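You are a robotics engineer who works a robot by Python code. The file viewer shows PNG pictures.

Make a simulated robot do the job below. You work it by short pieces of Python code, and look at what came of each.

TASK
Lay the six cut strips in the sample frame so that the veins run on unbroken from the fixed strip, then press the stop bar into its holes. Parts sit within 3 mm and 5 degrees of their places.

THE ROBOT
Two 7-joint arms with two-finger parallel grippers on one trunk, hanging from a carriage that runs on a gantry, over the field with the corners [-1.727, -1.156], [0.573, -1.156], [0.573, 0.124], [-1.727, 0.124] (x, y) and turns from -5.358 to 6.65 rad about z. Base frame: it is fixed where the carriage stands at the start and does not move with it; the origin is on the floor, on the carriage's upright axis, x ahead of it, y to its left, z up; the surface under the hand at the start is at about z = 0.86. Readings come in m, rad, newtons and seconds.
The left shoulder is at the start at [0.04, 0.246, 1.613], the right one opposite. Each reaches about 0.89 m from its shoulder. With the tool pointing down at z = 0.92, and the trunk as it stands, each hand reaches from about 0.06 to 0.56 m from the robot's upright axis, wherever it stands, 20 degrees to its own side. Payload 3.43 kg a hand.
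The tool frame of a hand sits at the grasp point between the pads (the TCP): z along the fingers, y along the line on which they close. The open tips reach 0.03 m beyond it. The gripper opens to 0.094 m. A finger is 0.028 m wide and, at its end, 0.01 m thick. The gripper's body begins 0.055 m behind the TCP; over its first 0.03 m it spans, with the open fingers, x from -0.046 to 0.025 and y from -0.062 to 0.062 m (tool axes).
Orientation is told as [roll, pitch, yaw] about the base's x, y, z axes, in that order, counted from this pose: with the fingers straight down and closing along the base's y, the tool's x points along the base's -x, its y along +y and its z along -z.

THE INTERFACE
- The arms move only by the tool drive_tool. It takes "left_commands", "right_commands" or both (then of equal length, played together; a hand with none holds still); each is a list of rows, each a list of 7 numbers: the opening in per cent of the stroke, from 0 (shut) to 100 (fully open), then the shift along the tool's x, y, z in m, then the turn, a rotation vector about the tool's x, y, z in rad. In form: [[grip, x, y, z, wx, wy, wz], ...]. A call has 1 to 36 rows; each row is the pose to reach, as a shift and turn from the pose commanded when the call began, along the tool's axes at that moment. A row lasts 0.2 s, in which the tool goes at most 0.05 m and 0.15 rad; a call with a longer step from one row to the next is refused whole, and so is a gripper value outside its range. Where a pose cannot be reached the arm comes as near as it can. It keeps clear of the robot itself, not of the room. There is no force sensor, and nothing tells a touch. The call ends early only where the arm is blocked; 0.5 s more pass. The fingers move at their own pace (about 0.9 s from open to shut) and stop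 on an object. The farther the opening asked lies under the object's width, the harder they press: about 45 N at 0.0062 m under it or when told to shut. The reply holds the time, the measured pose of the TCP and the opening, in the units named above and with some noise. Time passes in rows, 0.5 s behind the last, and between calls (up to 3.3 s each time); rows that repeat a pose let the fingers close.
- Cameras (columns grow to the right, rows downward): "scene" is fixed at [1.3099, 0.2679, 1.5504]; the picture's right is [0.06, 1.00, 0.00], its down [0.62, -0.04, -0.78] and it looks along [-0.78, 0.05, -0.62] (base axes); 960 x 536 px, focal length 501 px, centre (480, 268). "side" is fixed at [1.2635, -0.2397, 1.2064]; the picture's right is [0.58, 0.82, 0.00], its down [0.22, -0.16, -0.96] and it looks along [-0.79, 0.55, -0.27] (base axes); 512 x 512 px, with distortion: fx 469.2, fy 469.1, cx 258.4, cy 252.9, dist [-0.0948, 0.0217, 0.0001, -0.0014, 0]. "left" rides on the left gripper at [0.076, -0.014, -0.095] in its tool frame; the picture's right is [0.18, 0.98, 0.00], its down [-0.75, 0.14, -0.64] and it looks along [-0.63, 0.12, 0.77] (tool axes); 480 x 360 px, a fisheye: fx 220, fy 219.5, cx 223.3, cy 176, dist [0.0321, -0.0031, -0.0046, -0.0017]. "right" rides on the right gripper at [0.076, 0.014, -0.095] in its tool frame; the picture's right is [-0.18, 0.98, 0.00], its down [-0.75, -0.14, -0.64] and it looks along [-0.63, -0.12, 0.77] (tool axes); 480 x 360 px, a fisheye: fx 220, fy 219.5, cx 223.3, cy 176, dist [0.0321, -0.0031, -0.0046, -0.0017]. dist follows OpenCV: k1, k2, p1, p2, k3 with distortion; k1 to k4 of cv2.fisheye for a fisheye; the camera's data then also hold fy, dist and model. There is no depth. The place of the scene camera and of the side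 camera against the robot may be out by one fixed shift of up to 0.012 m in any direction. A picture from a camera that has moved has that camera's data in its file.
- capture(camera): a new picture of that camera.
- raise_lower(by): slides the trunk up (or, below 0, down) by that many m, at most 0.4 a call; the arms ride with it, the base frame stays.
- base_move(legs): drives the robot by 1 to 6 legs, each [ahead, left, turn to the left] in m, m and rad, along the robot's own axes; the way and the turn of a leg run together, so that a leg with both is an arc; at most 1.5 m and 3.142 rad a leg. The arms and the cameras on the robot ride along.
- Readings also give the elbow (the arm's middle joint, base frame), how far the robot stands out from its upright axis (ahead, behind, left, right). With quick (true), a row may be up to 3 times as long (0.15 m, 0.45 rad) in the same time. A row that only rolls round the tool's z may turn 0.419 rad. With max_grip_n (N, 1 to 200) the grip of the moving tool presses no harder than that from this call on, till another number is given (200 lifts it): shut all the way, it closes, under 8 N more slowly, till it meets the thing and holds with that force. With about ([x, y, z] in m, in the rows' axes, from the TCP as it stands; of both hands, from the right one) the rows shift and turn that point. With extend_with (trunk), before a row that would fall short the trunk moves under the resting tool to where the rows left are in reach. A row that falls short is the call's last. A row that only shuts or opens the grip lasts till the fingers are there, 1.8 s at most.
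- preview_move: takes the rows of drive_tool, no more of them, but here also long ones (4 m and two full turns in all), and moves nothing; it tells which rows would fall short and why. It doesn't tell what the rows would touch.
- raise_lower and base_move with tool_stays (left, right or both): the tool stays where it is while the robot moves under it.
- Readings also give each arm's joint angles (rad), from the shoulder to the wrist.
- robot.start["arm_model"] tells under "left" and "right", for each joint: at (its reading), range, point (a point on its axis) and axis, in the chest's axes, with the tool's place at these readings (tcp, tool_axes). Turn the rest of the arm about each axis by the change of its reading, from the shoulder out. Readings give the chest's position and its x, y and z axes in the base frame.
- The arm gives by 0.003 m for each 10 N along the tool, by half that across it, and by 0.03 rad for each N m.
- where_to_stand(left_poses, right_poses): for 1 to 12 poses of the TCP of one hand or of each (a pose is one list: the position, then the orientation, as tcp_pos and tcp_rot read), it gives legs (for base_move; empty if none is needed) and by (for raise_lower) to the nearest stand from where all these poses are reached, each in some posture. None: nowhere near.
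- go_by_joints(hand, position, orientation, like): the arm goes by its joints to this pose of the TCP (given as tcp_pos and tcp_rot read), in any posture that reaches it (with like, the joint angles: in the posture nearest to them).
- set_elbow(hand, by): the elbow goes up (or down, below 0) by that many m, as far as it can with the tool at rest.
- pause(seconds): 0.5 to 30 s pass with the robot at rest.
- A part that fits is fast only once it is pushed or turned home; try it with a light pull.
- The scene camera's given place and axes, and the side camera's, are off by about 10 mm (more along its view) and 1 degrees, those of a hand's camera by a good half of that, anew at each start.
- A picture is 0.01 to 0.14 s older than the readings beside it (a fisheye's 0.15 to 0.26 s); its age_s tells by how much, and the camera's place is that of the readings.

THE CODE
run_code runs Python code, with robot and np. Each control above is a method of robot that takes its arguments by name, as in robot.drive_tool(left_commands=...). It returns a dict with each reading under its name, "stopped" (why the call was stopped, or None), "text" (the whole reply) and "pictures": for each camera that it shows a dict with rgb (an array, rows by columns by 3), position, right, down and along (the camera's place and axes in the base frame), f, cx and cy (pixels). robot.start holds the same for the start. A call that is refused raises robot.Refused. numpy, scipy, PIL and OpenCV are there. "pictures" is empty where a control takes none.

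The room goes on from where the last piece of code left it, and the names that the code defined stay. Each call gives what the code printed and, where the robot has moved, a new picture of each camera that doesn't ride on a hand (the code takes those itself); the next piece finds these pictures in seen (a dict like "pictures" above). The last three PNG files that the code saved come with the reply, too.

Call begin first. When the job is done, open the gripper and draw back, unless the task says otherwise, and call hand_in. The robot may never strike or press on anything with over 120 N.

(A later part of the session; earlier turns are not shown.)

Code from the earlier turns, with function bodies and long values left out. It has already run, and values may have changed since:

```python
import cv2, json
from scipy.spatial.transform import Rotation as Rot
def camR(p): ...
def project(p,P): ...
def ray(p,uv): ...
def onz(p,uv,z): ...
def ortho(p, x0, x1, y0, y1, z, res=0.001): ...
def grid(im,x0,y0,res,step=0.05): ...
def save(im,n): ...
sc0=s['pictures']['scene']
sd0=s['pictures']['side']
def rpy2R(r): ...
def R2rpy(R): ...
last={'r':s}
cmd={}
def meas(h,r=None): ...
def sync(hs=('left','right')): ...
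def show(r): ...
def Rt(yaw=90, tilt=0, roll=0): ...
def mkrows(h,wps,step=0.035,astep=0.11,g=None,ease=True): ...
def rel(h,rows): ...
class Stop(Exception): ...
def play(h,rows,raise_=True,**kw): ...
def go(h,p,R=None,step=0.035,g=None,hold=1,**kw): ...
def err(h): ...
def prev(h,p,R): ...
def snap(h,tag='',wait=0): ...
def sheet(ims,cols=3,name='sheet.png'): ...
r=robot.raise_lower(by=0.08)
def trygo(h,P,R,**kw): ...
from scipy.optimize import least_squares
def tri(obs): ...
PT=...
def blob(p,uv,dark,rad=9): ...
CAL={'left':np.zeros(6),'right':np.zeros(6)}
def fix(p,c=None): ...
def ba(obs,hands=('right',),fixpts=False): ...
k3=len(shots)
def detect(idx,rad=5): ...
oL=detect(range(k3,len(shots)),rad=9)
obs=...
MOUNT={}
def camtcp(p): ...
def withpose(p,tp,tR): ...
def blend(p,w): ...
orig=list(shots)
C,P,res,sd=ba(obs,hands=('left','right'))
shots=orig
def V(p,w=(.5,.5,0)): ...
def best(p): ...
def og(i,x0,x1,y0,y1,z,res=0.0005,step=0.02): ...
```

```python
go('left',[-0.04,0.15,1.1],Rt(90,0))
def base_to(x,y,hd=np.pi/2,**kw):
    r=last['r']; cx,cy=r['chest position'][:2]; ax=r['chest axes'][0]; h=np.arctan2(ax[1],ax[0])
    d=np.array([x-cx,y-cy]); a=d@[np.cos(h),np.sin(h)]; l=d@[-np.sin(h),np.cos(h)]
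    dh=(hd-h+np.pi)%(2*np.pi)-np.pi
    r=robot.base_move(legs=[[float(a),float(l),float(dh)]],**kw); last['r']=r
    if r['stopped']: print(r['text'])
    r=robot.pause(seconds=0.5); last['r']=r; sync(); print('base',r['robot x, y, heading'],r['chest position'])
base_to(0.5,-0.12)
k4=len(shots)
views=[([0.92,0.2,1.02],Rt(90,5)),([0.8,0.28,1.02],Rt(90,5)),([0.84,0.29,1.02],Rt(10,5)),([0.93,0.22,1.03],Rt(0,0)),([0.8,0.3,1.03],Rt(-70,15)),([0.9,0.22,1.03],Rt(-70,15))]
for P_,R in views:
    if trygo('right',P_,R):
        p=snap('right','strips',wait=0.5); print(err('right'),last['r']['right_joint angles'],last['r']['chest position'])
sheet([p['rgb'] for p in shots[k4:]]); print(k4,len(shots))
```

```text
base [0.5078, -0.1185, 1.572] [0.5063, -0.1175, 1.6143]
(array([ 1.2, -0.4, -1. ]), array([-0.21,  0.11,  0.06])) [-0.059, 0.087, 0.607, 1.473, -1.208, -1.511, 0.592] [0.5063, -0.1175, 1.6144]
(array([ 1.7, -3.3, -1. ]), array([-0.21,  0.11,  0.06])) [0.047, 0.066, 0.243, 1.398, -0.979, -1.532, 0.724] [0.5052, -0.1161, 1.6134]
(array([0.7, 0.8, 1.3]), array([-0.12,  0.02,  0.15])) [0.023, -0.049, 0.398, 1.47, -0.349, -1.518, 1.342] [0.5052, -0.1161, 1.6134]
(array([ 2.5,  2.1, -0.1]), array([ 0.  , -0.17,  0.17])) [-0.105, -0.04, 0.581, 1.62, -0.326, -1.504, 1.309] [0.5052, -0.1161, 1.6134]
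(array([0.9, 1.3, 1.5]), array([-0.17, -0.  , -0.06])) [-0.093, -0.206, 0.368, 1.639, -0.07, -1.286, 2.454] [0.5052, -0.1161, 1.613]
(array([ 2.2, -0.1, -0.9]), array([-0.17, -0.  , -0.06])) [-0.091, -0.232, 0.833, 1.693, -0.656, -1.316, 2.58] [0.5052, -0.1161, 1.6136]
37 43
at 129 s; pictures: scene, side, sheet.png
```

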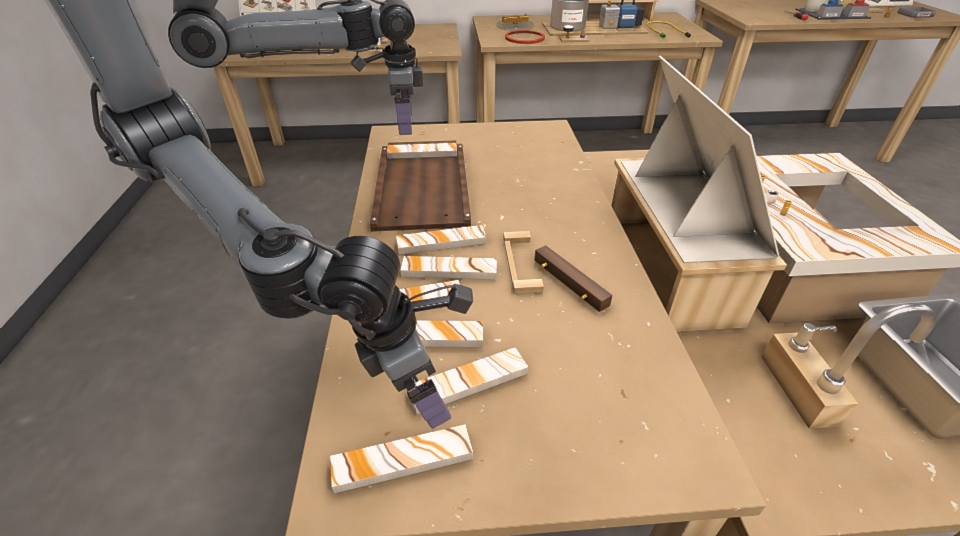

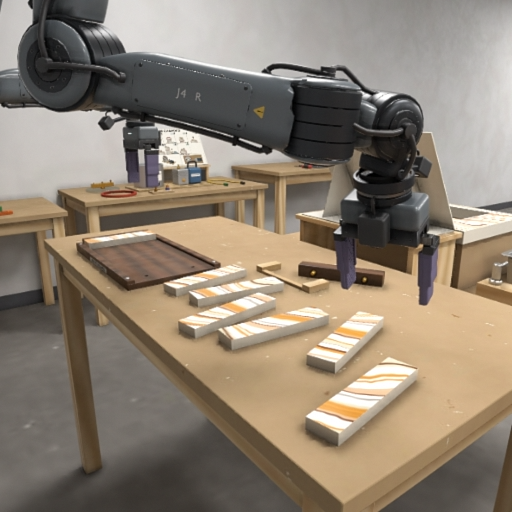

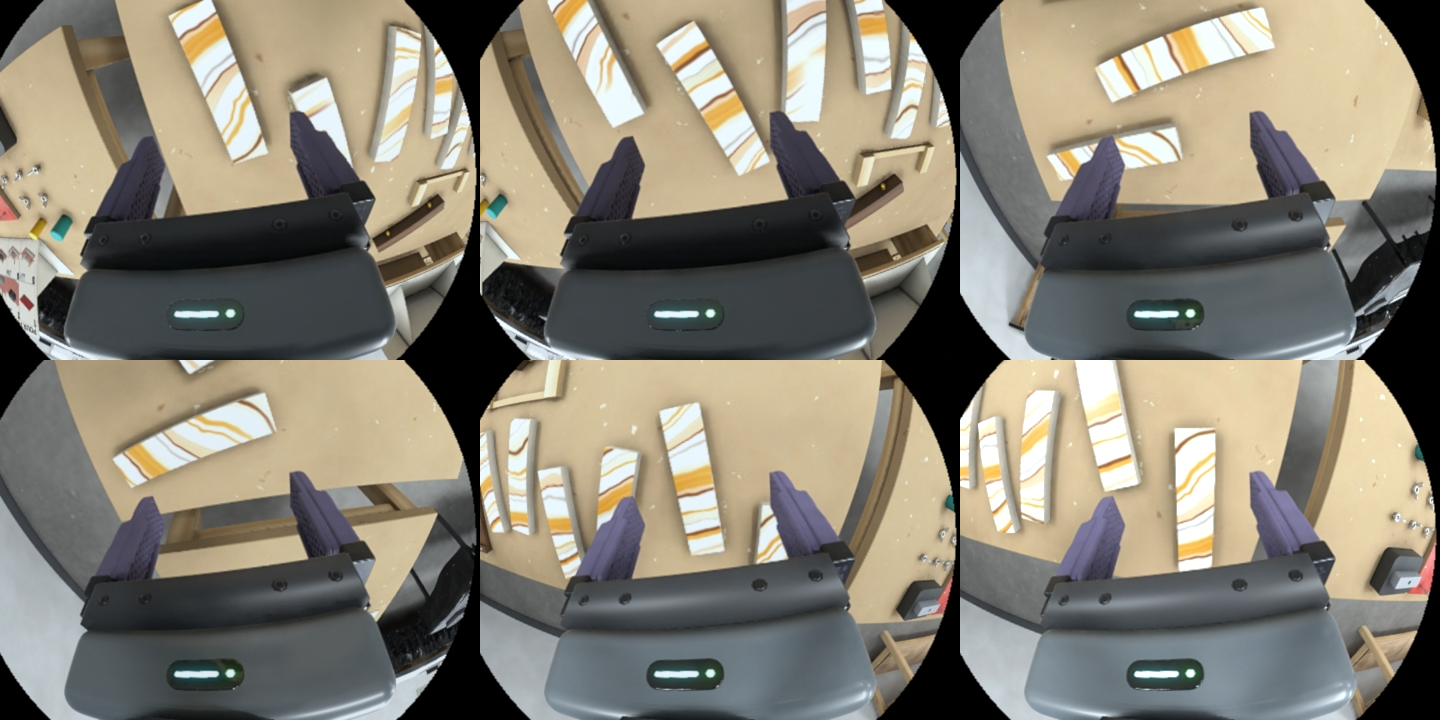

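```python
# gripper masks from the images (pixels that stay dark/purple in all views)
GM={}
for h in ('left','right'):
    st=np.array([p['rgb'] for p in shots if p['hand']==h]).astype(np.float32)
    warm=((st[...,0]-st[...,2]>18)|(st.min(-1)>200)).mean(0)
    m=(warm<0.06); m[:100]=m[:100]&(st.max(0).max(-1)[:100]<25); 
    m=cv2.morphologyEx(m.astype(np.uint8),cv2.MORPH_OPEN,np.ones((5,5))); m[265:]=1
    GM[h]=cv2.dilate(m,np.ones((7,7)))>0
def samp(img,uv):
    uv=uv.astype(np.float32); sh=uv.shape[:-1]
    return cv2.remap(img,uv[...,0].reshape(sh[0],-1),uv[...,1].reshape(sh[0],-1),cv2.INTER_CUBIC,borderValue=0)
def axes(th): return np.array([np.cos(th),np.sin(th),0]),np.array([-np.sin(th),np.cos(th),0])  # across (x-ish), along (y-ish)
def rectpts(s_,a,b):
    ex,ey=axes(s_[2]); return np.array([s_[0],s_[1],s_[3]])+a[...,None]*ex+b[...,None]*ey
def edgeobs(i,s_,W=0.048,L=0.2,rng=0.004,mask=None,sides=(0,1,2,3)):
    p=V(i); out=[]; B=p['rgb'][...,2].astype(np.float32); gm=(GM[shots[i]['hand']] if mask is None else mask).astype(np.float32)
    d=np.arange(-rng-0.002,rng+0.002,0.00025)
    for k in sides:
        sg=1 if k%2 else -1
        if k<2: t=np.linspace(-L/2+0.005,L/2-0.005,48); a=sg*(W/2+d)[None]+0*t[:,None]; b=t[:,None]+0*d[None]
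        else: t=np.linspace(-W/2+0.004,W/2-0.004,16); b=sg*(L/2+d)[None]+0*t[:,None]; a=t[:,None]+0*d[None]
        P=rectpts(s_,a,b); uv=project(p,P); v=samp(B,uv); g=samp(gm,uv)
        ok=(uv[...,0]>3)&(uv[...,0]<476)&(uv[...,1]>3)&(uv[...,1]<356)&(g<0.1)
        for j in range(len(t)):
            if not ok[j].all(): continue
            gr=-np.gradient(v[j]); q=8+gr[8:-8].argmax(); hi=v[j,q-8]; lo=v[j,q+8]
            if hi<222 or hi-lo<35: continue
            mid=(hi+lo)/2; seg=v[j,q-8:q+9]; w=np.where((seg[:-1]>=mid)&(seg[1:]<mid))[0]
            if len(w)!=1: continue
            w=w[0]; f=(seg[w]-mid)/(seg[w]-seg[w+1]); out.append((k,uv[j,q-8+w]*(1-f)+uv[j,q-7+w]*f))
    return p,out
def fitrect(idx,s0,freez=False,W=0.048,L=0.2,rngs=(0.006,0.003,0.002),verbose=True,sides=(0,1,2,3),mask=None):
    s_=np.array(s0,float); wl=np.array([W,L])
    for rng in rngs:
        E=[edgeobs(i,s_,W,L,rng,mask=mask,sides=sides) for i in idx]
        E=[(np.array(p['position']),ray(p,np.array([o[1] for o in oo])),np.array([o[0] for o in oo])) for p,oo in E if len(oo)>3]
        def f(x):
            ex,ey=axes(x[2]); z=x[3] if freez else s_[3]; r=[]
            for o,d,k in E:
                P=o+d*((z-o[2])/d[:,2])[:,None]-np.array([x[0],x[1],z]); a=P@ex; b=P@ey
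                r.append(np.choose(k,[-a-x[4]/2,a-x[4]/2,-b-x[5]/2,b-x[5]/2]))
            return np.concatenate(r+[[(x[3]-s_[3])*0.01,(x[4]-W-0.0004)*1,(x[5]-L-0.0004)*1,(x[0]-s_[0])*0.01,(x[1]-s_[1])*0.01]])
        o=least_squares(f,np.r_[s_,W,L],loss='cauchy',f_scale=0.0006,x_scale=0.001); s_=o.x[:4].copy(); wl=o.x[4:]
    if verbose: print('rect x %.4f y %.4f th %.2f z %.4f W %.4f L %.4f'%(s_[0],s_[1],np.degrees(s_[2]),s_[3],*wl),'n',np.bincount(np.concatenate([e[2] for e in E]),minlength=4),'mad %.2f'%(np.median(np.abs(o.fun))*1000))
    return s_
d2r=np.radians
ST={'0':([24,25,26,34,35,36],[-0.036,0.205,0,0.892]),
'A':([10,11,15,21,22,7],[0.386,0.252,d2r(8),0.88]),'B':([15,20,21,22,23,7],[0.488,0.266,d2r(-6.5),0.88]),'C':([16,20,21,17,23],[0.578,0.189,d2r(9),0.88]),
'D':([17,18,19,22,20],[0.676,0.223,d2r(-5),0.88]),'E':([38,39,41,42],[0.785,0.295,d2r(21),0.88]),'F':([37,38,40,42],[0.92,0.19,d2r(11),0.88])}
sheet([og(i,0.7,1.0,0.05,0.45,0.88,0.001,0.05) for i in range(37,43)],cols=3,name='b.png')
POSE={}
for n,(idx,s0) in ST.items():
    print(n,end=' '); POSE[n]=fitrect(idx,s0,freez=True,rngs=(0.01,0.006,0.003,0.002))
```

```text
0 rect x -0.0358 y 0.2042 th -0.04 z 0.8931 W 0.0480 L 0.2004 n [175 142   0  33] mad 0.33
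A rect x 0.3862 y 0.2515 th 7.51 z 0.8774 W 0.0485 L 0.2008 n [109 127  38  50] mad 0.34
B rect x 0.4881 y 0.2659 th -6.84 z 0.8783 W 0.0483 L 0.2000 n [138 144  72  75] mad 0.24
C rect x 0.5800 y 0.1881 th 9.11 z 0.8793 W 0.0481 L 0.1995 n [120  99  12  64] mad 0.20
D rect x 0.6752 y 0.2224 th -5.08 z 0.8788 W 0.0480 L 0.1993 n [115 119   6  31] mad 0.28
E rect x 0.7848 y 0.2890 th 19.58 z 0.8783 W 0.0486 L 0.2007 n [104 107  53  32] mad 0.39
F rect x 0.9176 y 0.1864 th 10.55 z 0.8787 W 0.0483 L 0.1964 n [110 100  12  50] mad 0.27
at 129 s; pictures: b.png
```

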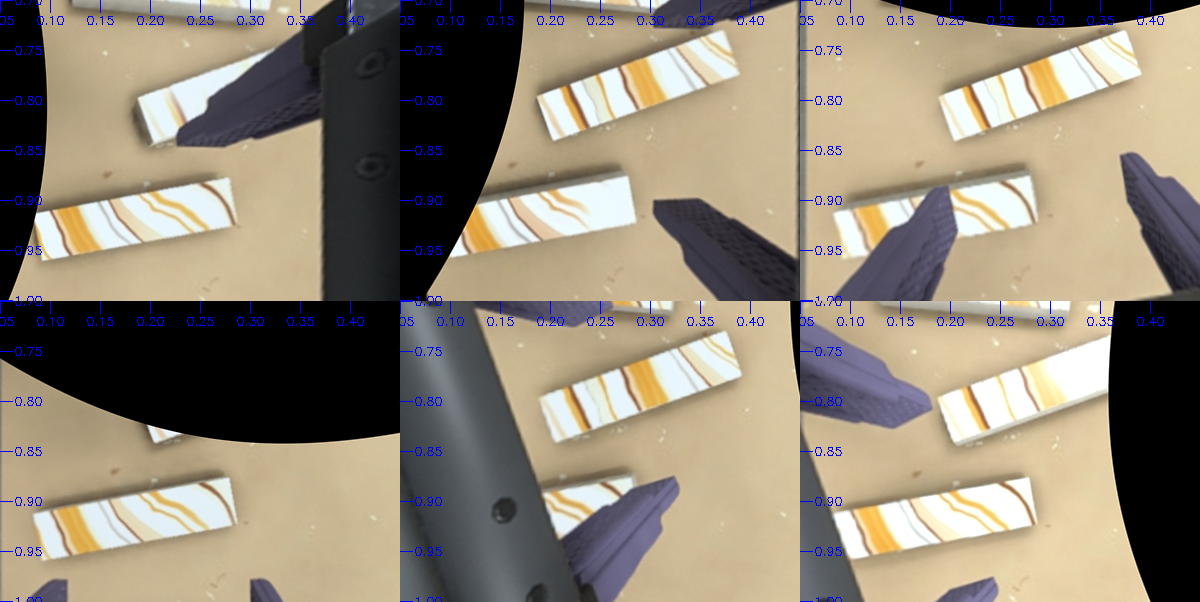

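```python
def tex(i,s_,m=0.004,res=0.0005):
    a=np.arange(-0.024-m,0.024+m,res)+res/2; b=np.arange(-0.1-m,0.1+m,res)+res/2
    A_,B_=np.meshgrid(a,b,indexing='ij'); p=V(i); uv=project(p,rectpts(s_,A_,B_))
    im=samp(p['rgb'],uv); bad=(samp(GM[shots[i]['hand']].astype(np.float32),uv)>0.1)|(uv[...,1]<2)|(uv[...,0]<2)
    return im,bad
TX={}
for n,(idx,s0) in ST.items():
    T=[tex(i,POSE[n]) for i in idx]
    st=np.array([t[0] for t in T]).astype(np.float32); st[np.array([t[1] for t in T])]=np.nan
    TX[n]=np.nan_to_num(np.nanpercentile(st,25,axis=0)).astype(np.uint8)
ims=[]
for n in TX:
    t=cv2.resize(TX[n],None,fx=1.6,fy=1.6,interpolation=cv2.INTER_CUBIC); u=t[::-1,::-1].copy()
    cv2.putText(t,n,(2,20),0,0.7,(0,0,255),2); cv2.putText(u,n+'r',(2,20),0,0.7,(0,0,255),2); ims+=[t,u]
sheet(ims,cols=2,name='a.png')
```

```text
at 129 s; pictures: a.png
```

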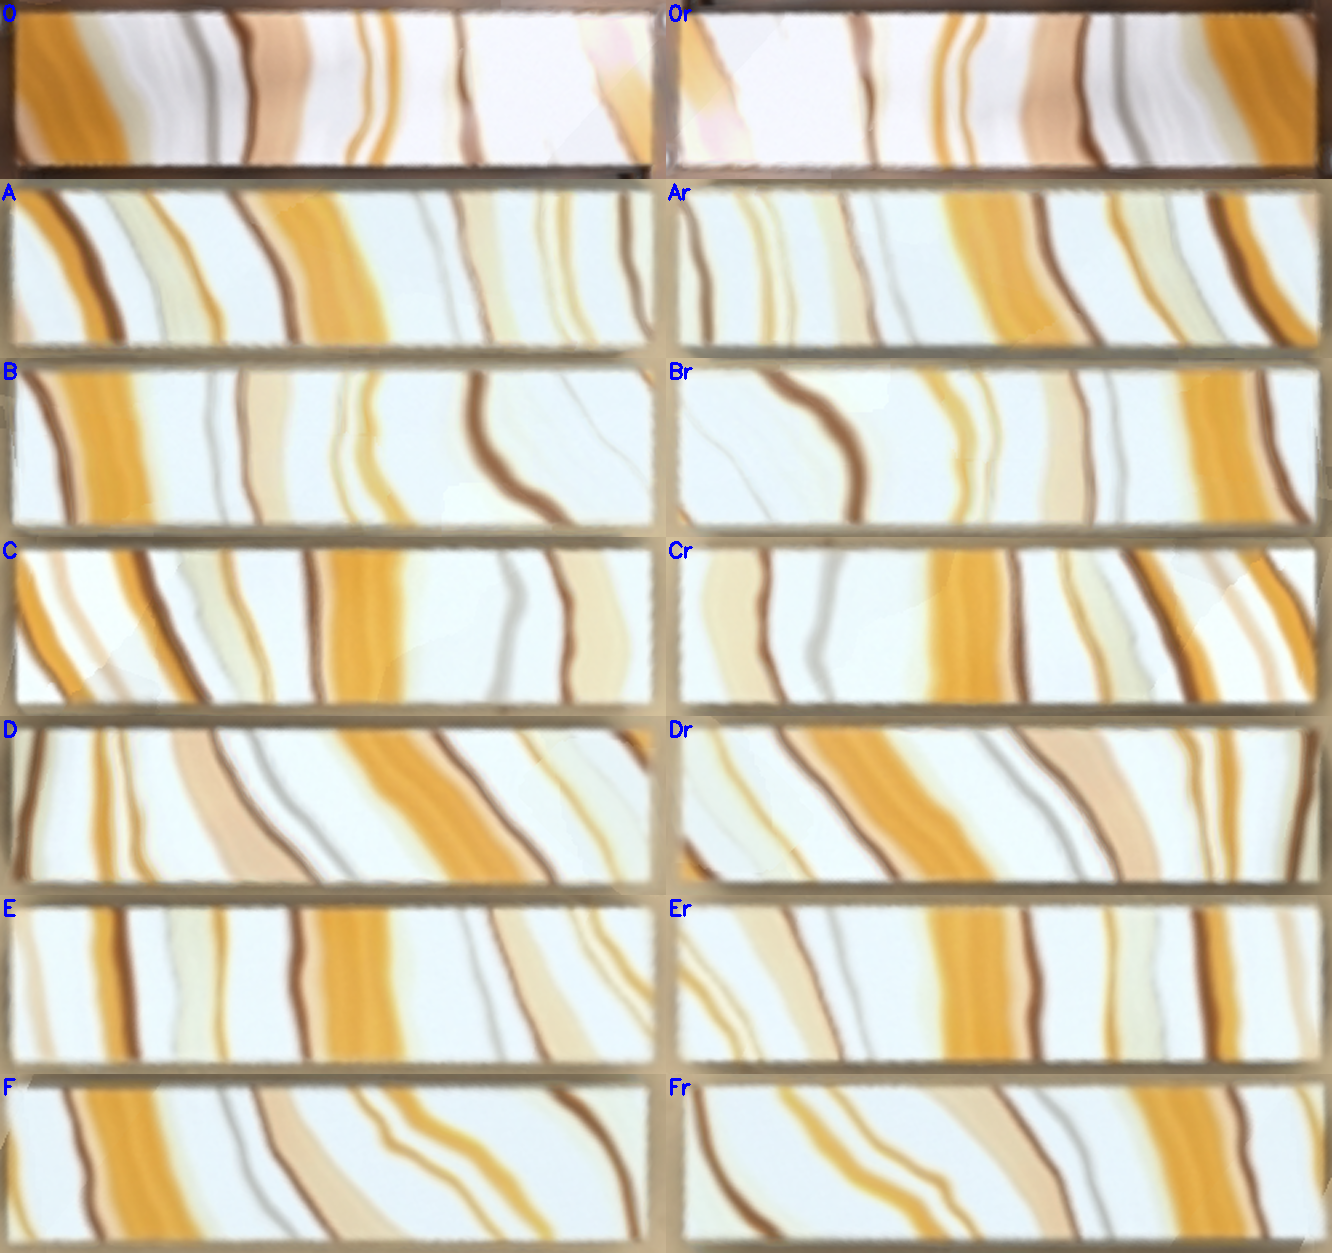

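```python
def core(n):
    t=TX[n[0]][8:-8,8:-8]
    return t[::-1,::-1] if n.endswith('r') else t
def prof(row):
    b=row[...,2].astype(float).mean(0)[6:-6]; b=cv2.GaussianBlur(b[None],(0,0),3)[0]; b-=b.mean(); return b/np.linalg.norm(b)
names=[a+b for a in 'ABCDEF' for b in ('','r')]
for a in ['0']+names:
    sc=sorted([(round(float(prof(core(a)[-5:-2])@prof(core(b)[2:5])),2),b) for b in names if b[0]!=a[0]],reverse=True)[:3]; print(a,sc)
save(cv2.resize(np.concatenate([core(n) for n in ['0','B','F','Dr','A','E','C']]),None,fx=1.5,fy=1.5),'a.png')
```

```text
0 [(0.94, 'B'), (0.4, 'F'), (0.23, 'A')]
A [(0.98, 'E'), (0.54, 'C'), (0.31, 'Er')]
Ar [(0.87, 'D'), (0.27, 'Dr'), (0.25, 'C')]
B [(0.97, 'F'), (0.31, 'C'), (0.18, 'Dr')]
Br [(0.27, 'Ar'), (0.17, 'Dr'), (0.09, 'Cr')]
C [(0.42, 'E'), (0.3, 'D'), (0.26, 'F')]
Cr [(0.95, 'Er'), (0.54, 'Ar'), (0.31, 'Br')]
D [(0.64, 'Fr'), (0.27, 'A'), (0.22, 'Er')]
Dr [(0.87, 'A'), (0.35, 'Er'), (0.3, 'Cr')]
E [(0.95, 'C'), (0.36, 'F'), (0.35, 'D')]
Er [(0.98, 'Ar'), (0.42, 'Cr'), (0.3, 'C')]
F [(0.64, 'Dr'), (0.29, 'C'), (0.23, 'E')]
Fr [(0.97, 'Br'), (0.36, 'Er'), (0.26, 'Cr')]
at 129 s; pictures: a.png
```

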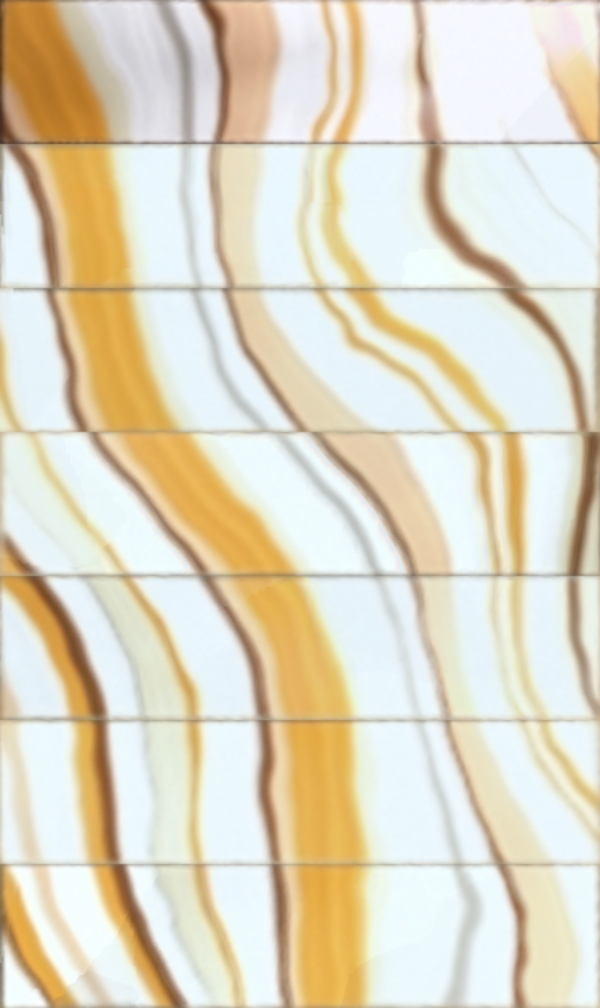

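```python
def toolcam(p):
    # calibrated camera in tool coordinates
    return fix(withpose(p,np.zeros(3),np.eye(3)))
def drawpts(im,p,pts,sc,off=(0,0),col=(255,0,0),lines=None,r=2):
    uv=(project(p,np.array(pts,float))+0.5-np.array(off))*sc-0.5
    for u in uv: cv2.circle(im,tuple(np.round(u).astype(int)),r,col,-1)
    return im
def drawline(im,p,a,b,sc,off=(0,0),col=(255,0,0),n=20):
    pts=np.array(a)[None]+np.linspace(0,1,n)[:,None]*(np.array(b)-np.array(a))[None]
    uv=(project(p,pts)+0.5-np.array(off))*sc-0.5
    cv2.polylines(im,[np.round(uv*16).astype(np.int32)],False,col,1,cv2.LINE_AA,4)
def crop(p,box,sc):
    x0,y0,x1,y1=box; return cv2.resize(p['rgb'][y0:y1,x0:x1],None,fx=sc,fy=sc,interpolation=cv2.INTER_CUBIC)
ims=[]
for i in (41,34):
    p=shots[i]; tc=toolcam(p); box=(60,90,400,260); im=crop(p,box,4)
    for sg in (-1,1):
        drawpts(im,tc,[(x,sg*y,0.03) for x in(-0.014,0,0.014) for y in (0.047,0.057)],4,box[:2])
        drawpts(im,tc,[(x,sg*0.047,z) for x in(-0.014,0.014) for z in (0.02,0.01,0,-0.01,-0.02)],4,box[:2],col=(0,255,0))
    ims.append(im); print(tc['position'])
sheet(ims,cols=1,name='a.png')
sheet([og(i,0.2,0.34,0.07,0.34,0.881) for i in (10,11,1,7,29,31)],cols=2,name='b.png')
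```

```text
[ 0.07760419  0.01567214 -0.10348304]
[ 0.0706147  -0.00948473 -0.08538128]
at 129 s; pictures: a.png, b.png
```

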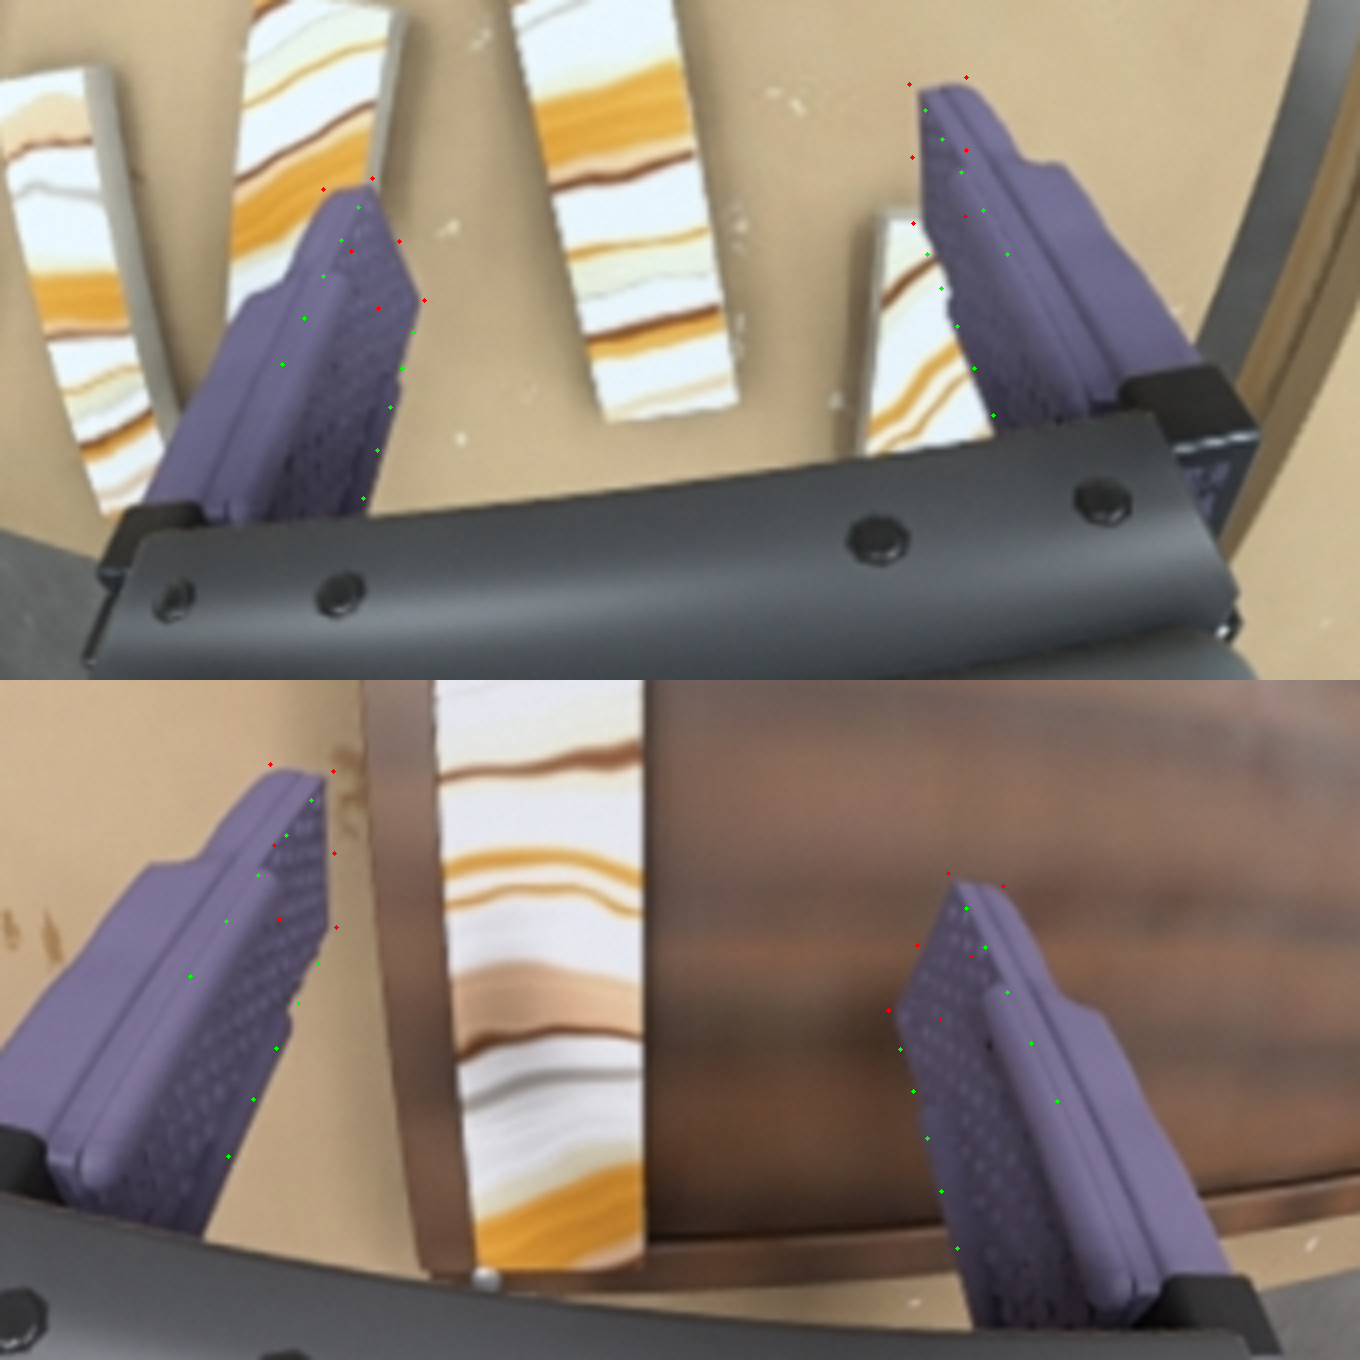

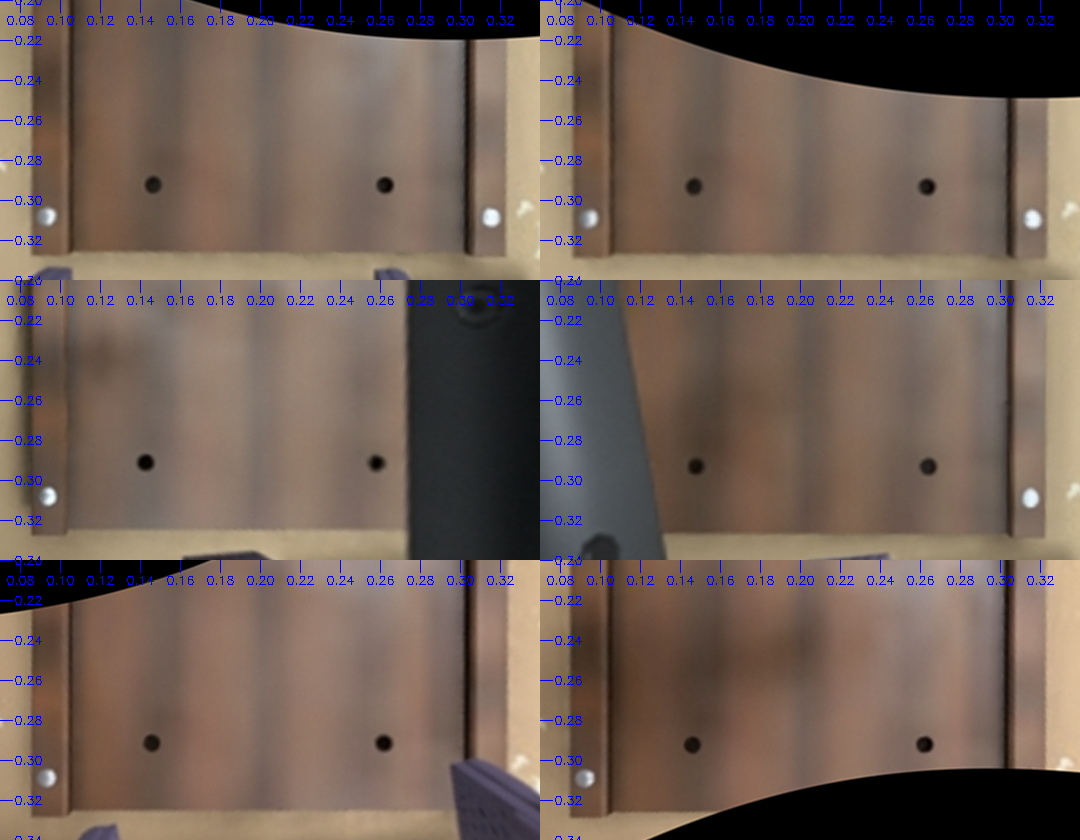

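```python
go('right',[0.76,0.22,1.03],Rt(90,0)); print(last['r']['right_joint angles'])
base_to(0.25,-0.13)
def look(h,tag='',wait=0.5):
    p=snap(h,tag,wait=wait); return len(shots)-1
def resync(h,i=None):
    if i is None: i=look(h,'sync',0)
    cmd[h]=best(shots[i]); return cmd[h]
def pe(h,i,P,R):
    b=best(shots[i]); return np.round((b[0]-P)*1000,1),np.round(np.degrees(Rot.from_matrix(b[1]@R.T).as_rotvec()),2)
def servo(h,P,R,n=2,tol=0.0007,**kw):
    P=np.array(P,float)
    go(h,P,R,**kw)
    for k in range(n+1):
        i=look(h,'servo'); b=best(shots[i]); e=pe(h,i,P,R)
        if k==n or (np.linalg.norm(b[0]-P)<tol and np.abs(e[1]).max()<0.2): break
        cmd[h]=b; go(h,P,R,hold=1)
    print('servo',k,e); return i
OFF=0.02; ZG=0.8945
def grasp_pose(s_,flip=False):
    ex,ey=axes(s_[2]); sg=-1 if flip else 1
    P=np.array([s_[0],s_[1],ZG])-sg*OFF*ey
    return P,Rt(np.degrees(s_[2])+(-90 if flip else 90))
Pg,Rg=grasp_pose(POSE['B'])
go('right',Pg+[0,0,0.1],Rg,g=74)
i=servo('right',Pg+[0,0,0.045],Rg)
print(last['r']['right_joint angles'],last['r']['right_width'])
def showrect(i,s_,name='a.png',sc=3,box=(60,0,400,260),W=0.048,L=0.2,extra=None):
    p=V(i); im=crop(p,box,sc); c=rectpts(s_,np.array([-1,1,1,-1])*W/2,np.array([-1,-1,1,1])*L/2)
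    for k in range(4): drawline(im,p,c[k],c[(k+1)%4],sc,box[:2])
    if extra:
        for a,b in extra: drawline(im,p,a,b,sc,box[:2],col=(0,255,0))
    if name: save(im,name)
    return im
showrect(i,POSE['B']);
```

```text
[-0.129, 0.127, 0.113, 1.639, -1.26, -1.421, 1.154]
base [0.2583, -0.1291, 1.56] [0.2561, -0.1299, 1.6125]
servo 1 (array([-0.5,  0. ,  0.1]), array([0.07, 0.05, 0.16]))
[0.049, 0.286, -0.332, 1.265, -0.702, -1.117, 1.089] 0.0701
at 141 s; pictures: scene, side, a.png
```

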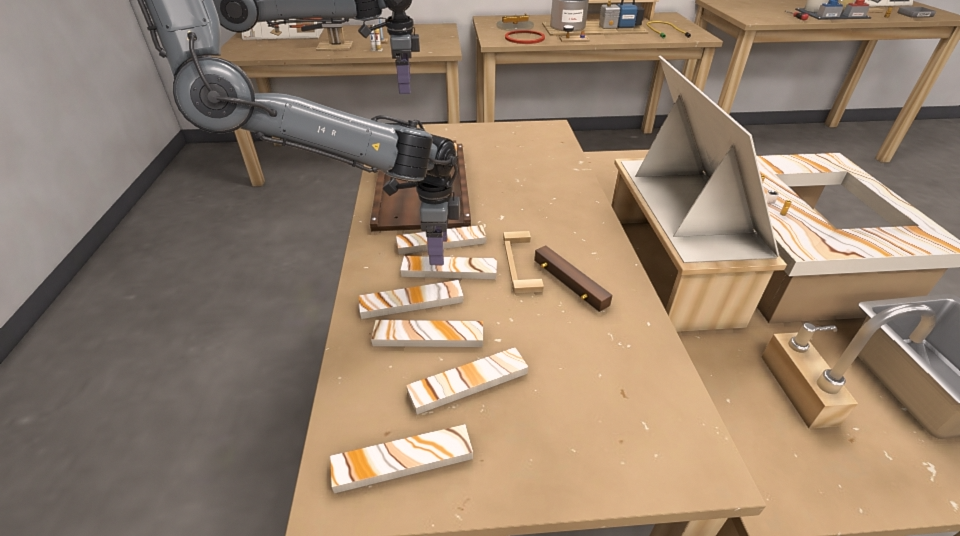

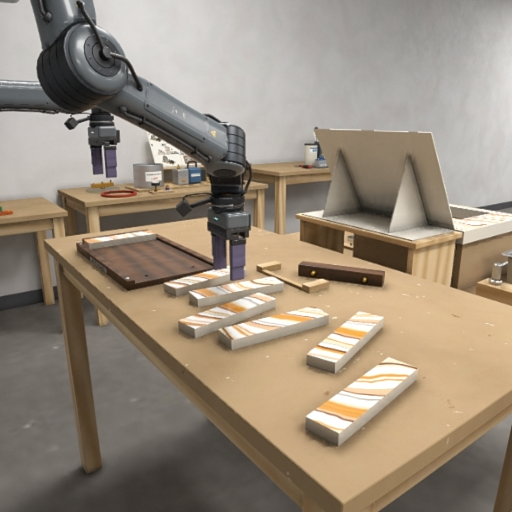

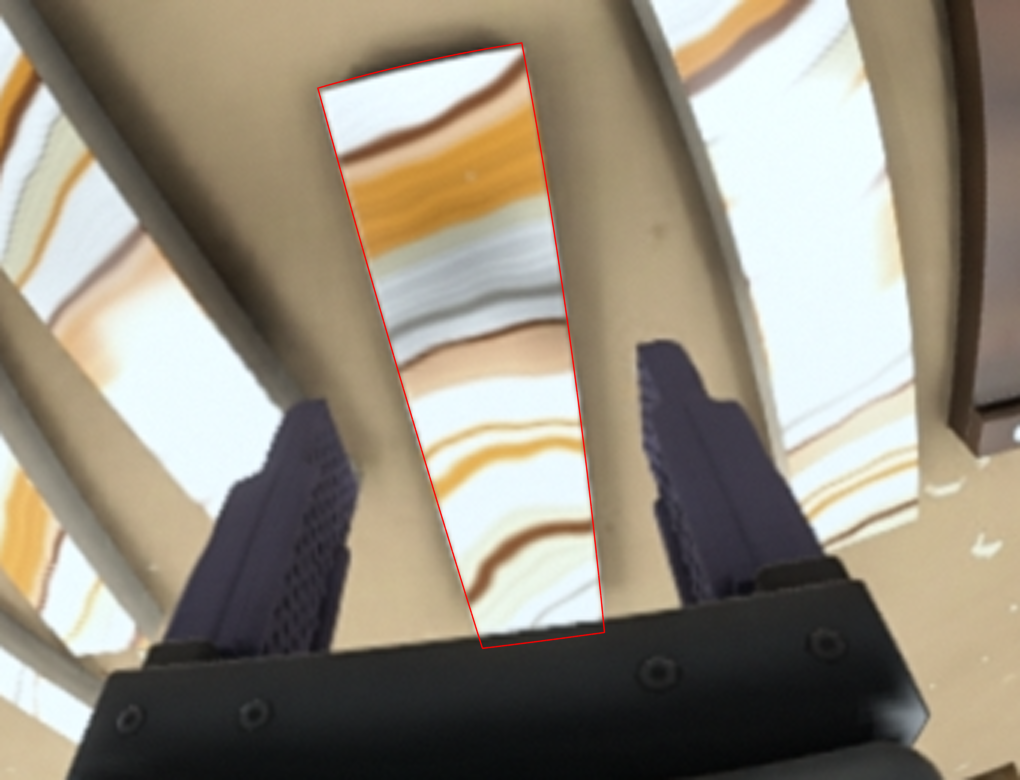

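```python
def setgrip(h,g,n=3,**kw):
    p,R=cmd[h]; return play(h,[(g,p,R)]*n,**kw)
go('right',Pg+[0,0,0.008],Rg,step=0.015)
i=servo('right',Pg,Rg,n=1)
im1=showrect(i,POSE['B'],None,sc=2)
r=setgrip('right',0,n=4); print(r['right_width'])
i2=look('right'); im2=showrect(i2,POSE['B'],None,sc=2); print(pe('right',i2,Pg,Rg))
go('right',Pg+[0,0,0.015],Rg,step=0.008,hold=0); go('right',Pg+[0,0,0.08],Rg,step=0.02)
i3=look('right'); print(last['r']['right_width'],pe('right',i3,Pg+[0,0,0.08],Rg))
sheet([im1,im2,crop(shots[i3],(60,0,400,260),2)],cols=2,name='a.png')
```

```text
STOPPED time: 144.1
left_tcp_pos: [-0.0373, 0.1716, 1.1021]
left_tcp_rot: [0.002, 0.004, 1.597]
left_width: 0.0941
left_joint angles: [-0.374, -0.094, 0.211, 2.056, -0.098, -1.676, -0.098]
left_elbow: [0.0374, -0.1831, 1.2873]
right_tcp_pos: [0.4808, 0.2491, 0.9073]
right_tcp_rot: [0.049, 0.002, 1.455]
right_width: 0.0702
right_joint angles: [0.098, 0.271, -0.367, 1.107, -0.632, -0.986, 1.016]
right_elbow: [0.5853, -0.0315, 1.2868]
right joints allow a turn about the tool's z of: [2.618, -5.76]
trunk travel left (down, up): [-0.766, 0.015]
robot x, y, heading: [0.2582, -0.1289, 1.56]
stands out: [0.435, 0.121, 0.359, 0.397]
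chest position: [0.2563, -0.129, 1.6124]
chest axes: [[0.0088, 1.0, 0.0003], [-1.0, 0.0088, 0.0002], [0.0002, -0.0003, 1.0]]
stopped in row 2 (right hand): the arm was blocked; the commanded pose is now the measured one
Traceback (most recent call last):
  File "code20", line 5, in <module>
    i=servo('right',Pg,Rg,n=1)
  File "code19", line 17, in servo
    cmd[h]=b; go(h,P,R,hold=1)
              ~~^^^^^^^^^^^^^^
  File "code5", line 34, in go
    return play(h,rows,**kw)
  File "code5", line 29, in play
    if raise_: raise Stop(r['stopped'])
               ^^^^^^^^^^^^^^^^^^^^^^^^
Stop: stopped in row 2 (right hand): the arm was blocked; the commanded pose is now the measured one
at 144 s; pictures: scene, side
```

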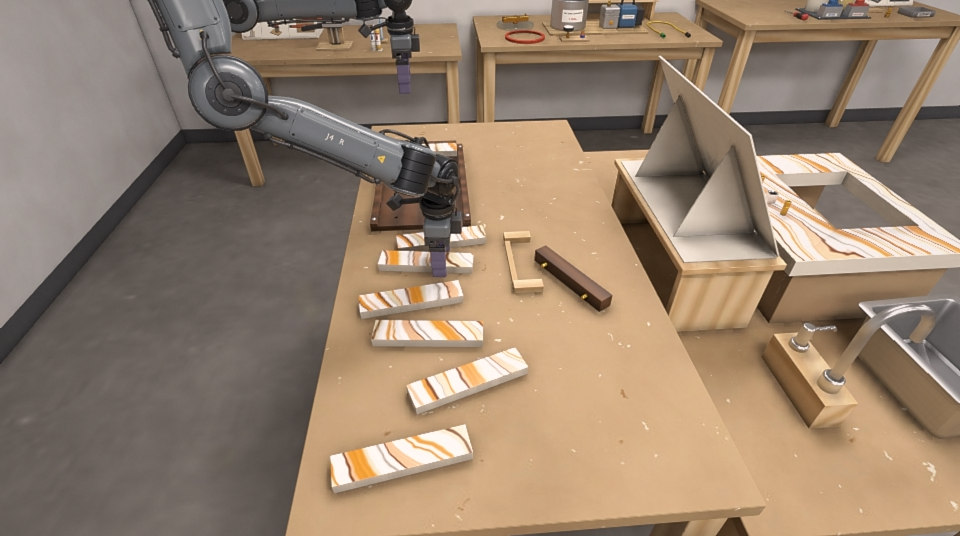

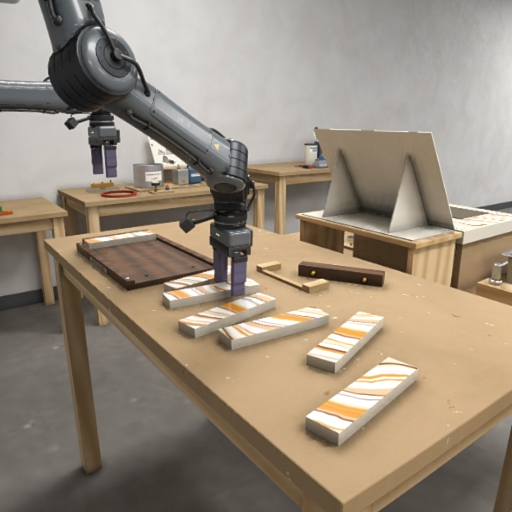

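```python
ia=len(shots)-1
print(shots[ia]['tag'],pe('right',ia,Pg,Rg),shots[ia]['tcp'][0],Pg)
ib=look('right',wait=0)
sheet([showrect(ia,POSE['B'],None,sc=2,box=(0,0,480,280)),showrect(ib,POSE['B'],None,sc=2,box=(0,0,480,280))],cols=1,name='a.png')
a=cv2.resize(sc0['rgb'][210:320,350:520],None,fx=5,fy=5,interpolation=cv2.INTER_CUBIC); b=cv2.resize(seen['scene']['rgb'][210:320,350:520],None,fx=5,fy=5,interpolation=cv2.INTER_CUBIC)
c=cv2.resize(sd0['rgb'][240:350,140:310],None,fx=5,fy=5,interpolation=cv2.INTER_CUBIC); d=cv2.resize(seen['side']['rgb'][240:350,140:310],None,fx=5,fy=5,interpolation=cv2.INTER_CUBIC)
sheet([a,b,c,d],cols=2,name='b.png')
```

```text
servo (array([ 0.4,  2.9, 11.9]), array([0.26, 2.5 , 0.13])) [0.4862 0.2492 0.9068] [0.48576509 0.24599963 0.8945    ]
at 144 s; pictures: a.png, b.png
```

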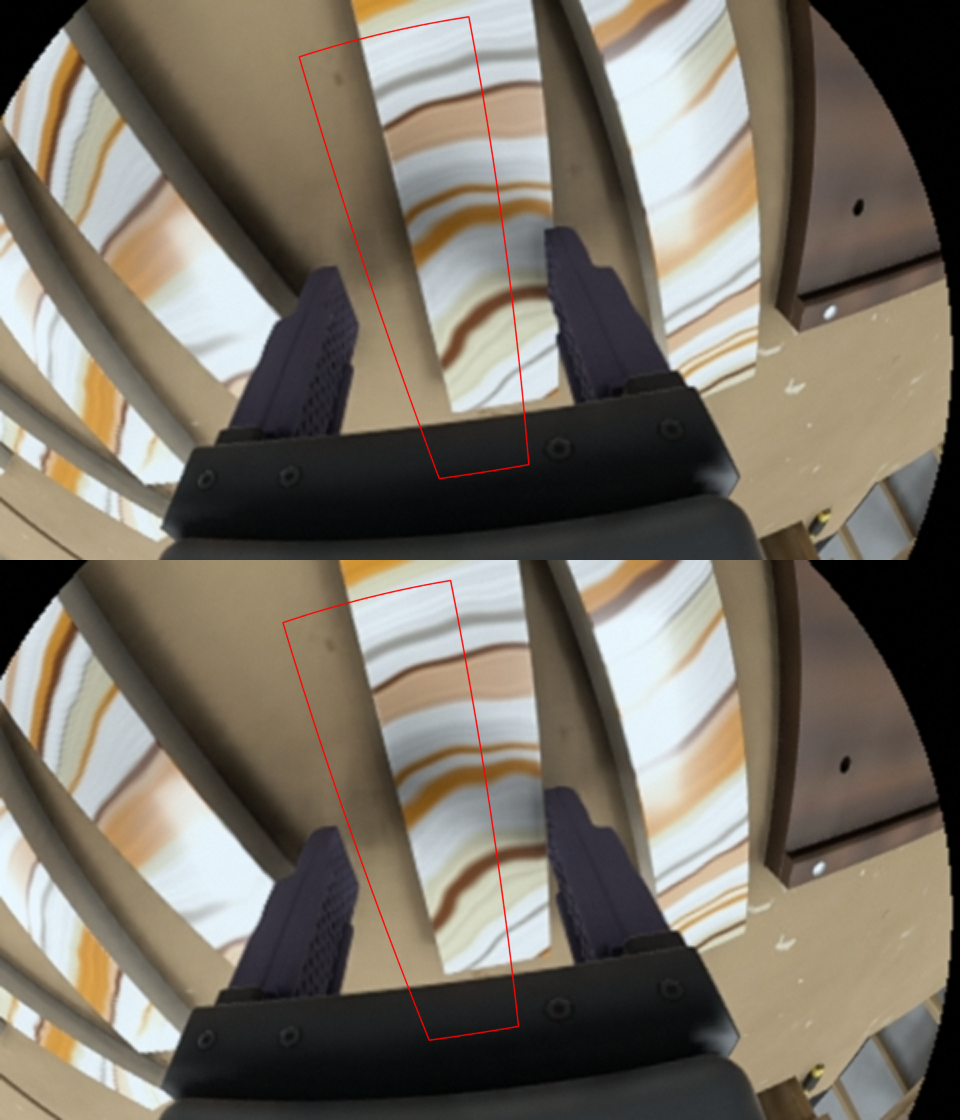

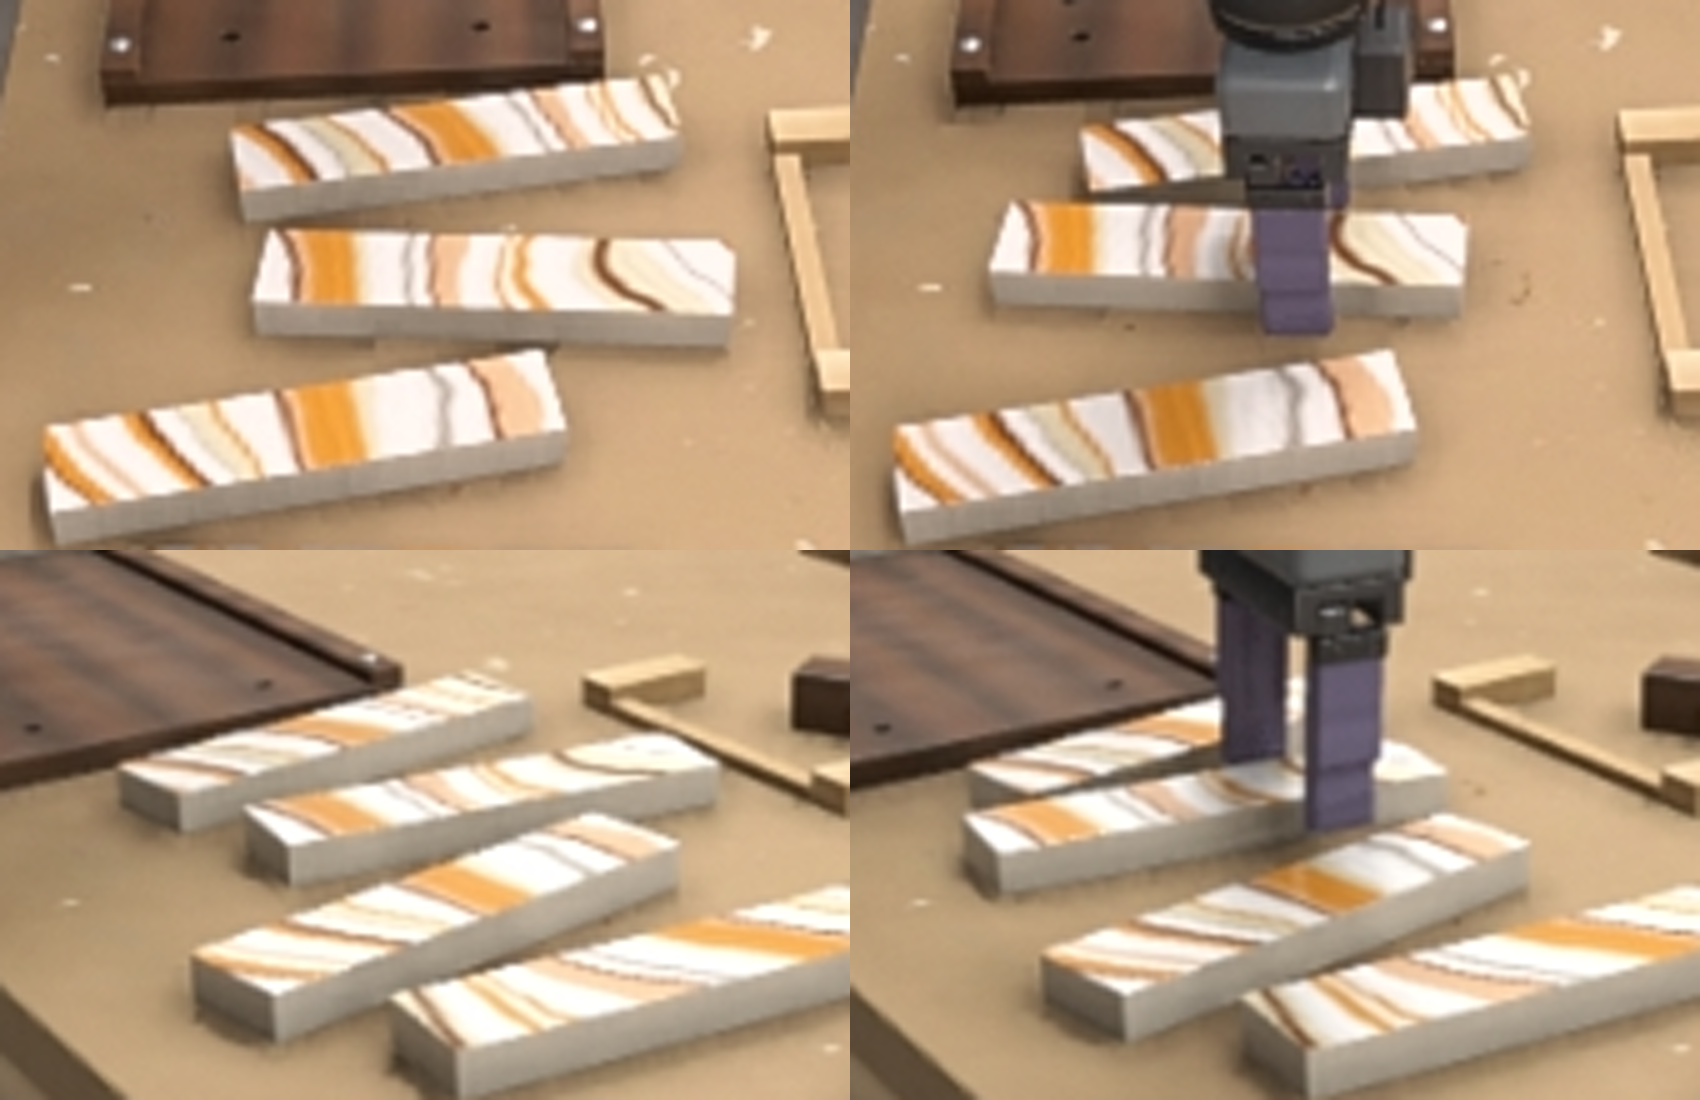

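```python
def servo(h,P,R,n=2,tol=0.0007,maxerr=0.005,**kw):
    P=np.array(P,float)
    go(h,P,R,**kw)
    for k in range(n+1):
        i=look(h,'servo'); b=best(shots[i]); e=pe(h,i,P,R)
        if np.linalg.norm(b[0]-P)>maxerr or np.abs(e[1]).max()>1.2: raise Stop('large error %s'%(e,))
        if k==n or (np.linalg.norm(b[0]-P)<tol and np.abs(e[1]).max()<0.2): break
        cmd[h]=b; go(h,P,R,hold=1)
    print('servo',k,e); return i
p,R=meas('right')
go('right',p+[0,0,0.02],R,step=0.01,hold=0)
go('right',[0.47,0.2,0.99],Rg)
i=look('right'); print(err('right'))
sB=fitrect([i],[0.469,0.216,d2r(-6),0.8785],rngs=(0.01,0.006,0.003,0.002))
showrect(i,sB,box=(0,0,480,280),sc=2);
```

```text
(array([ 2.9, -2.3, -4.1]), array([ 0.27, -0.67,  0.26]))
rect x 0.4661 y 0.2172 th -7.62 z 0.8785 W 0.0482 L 0.1996 n [29 28 16 15] mad 0.12
at 147 s; pictures: scene, side, a.png
```

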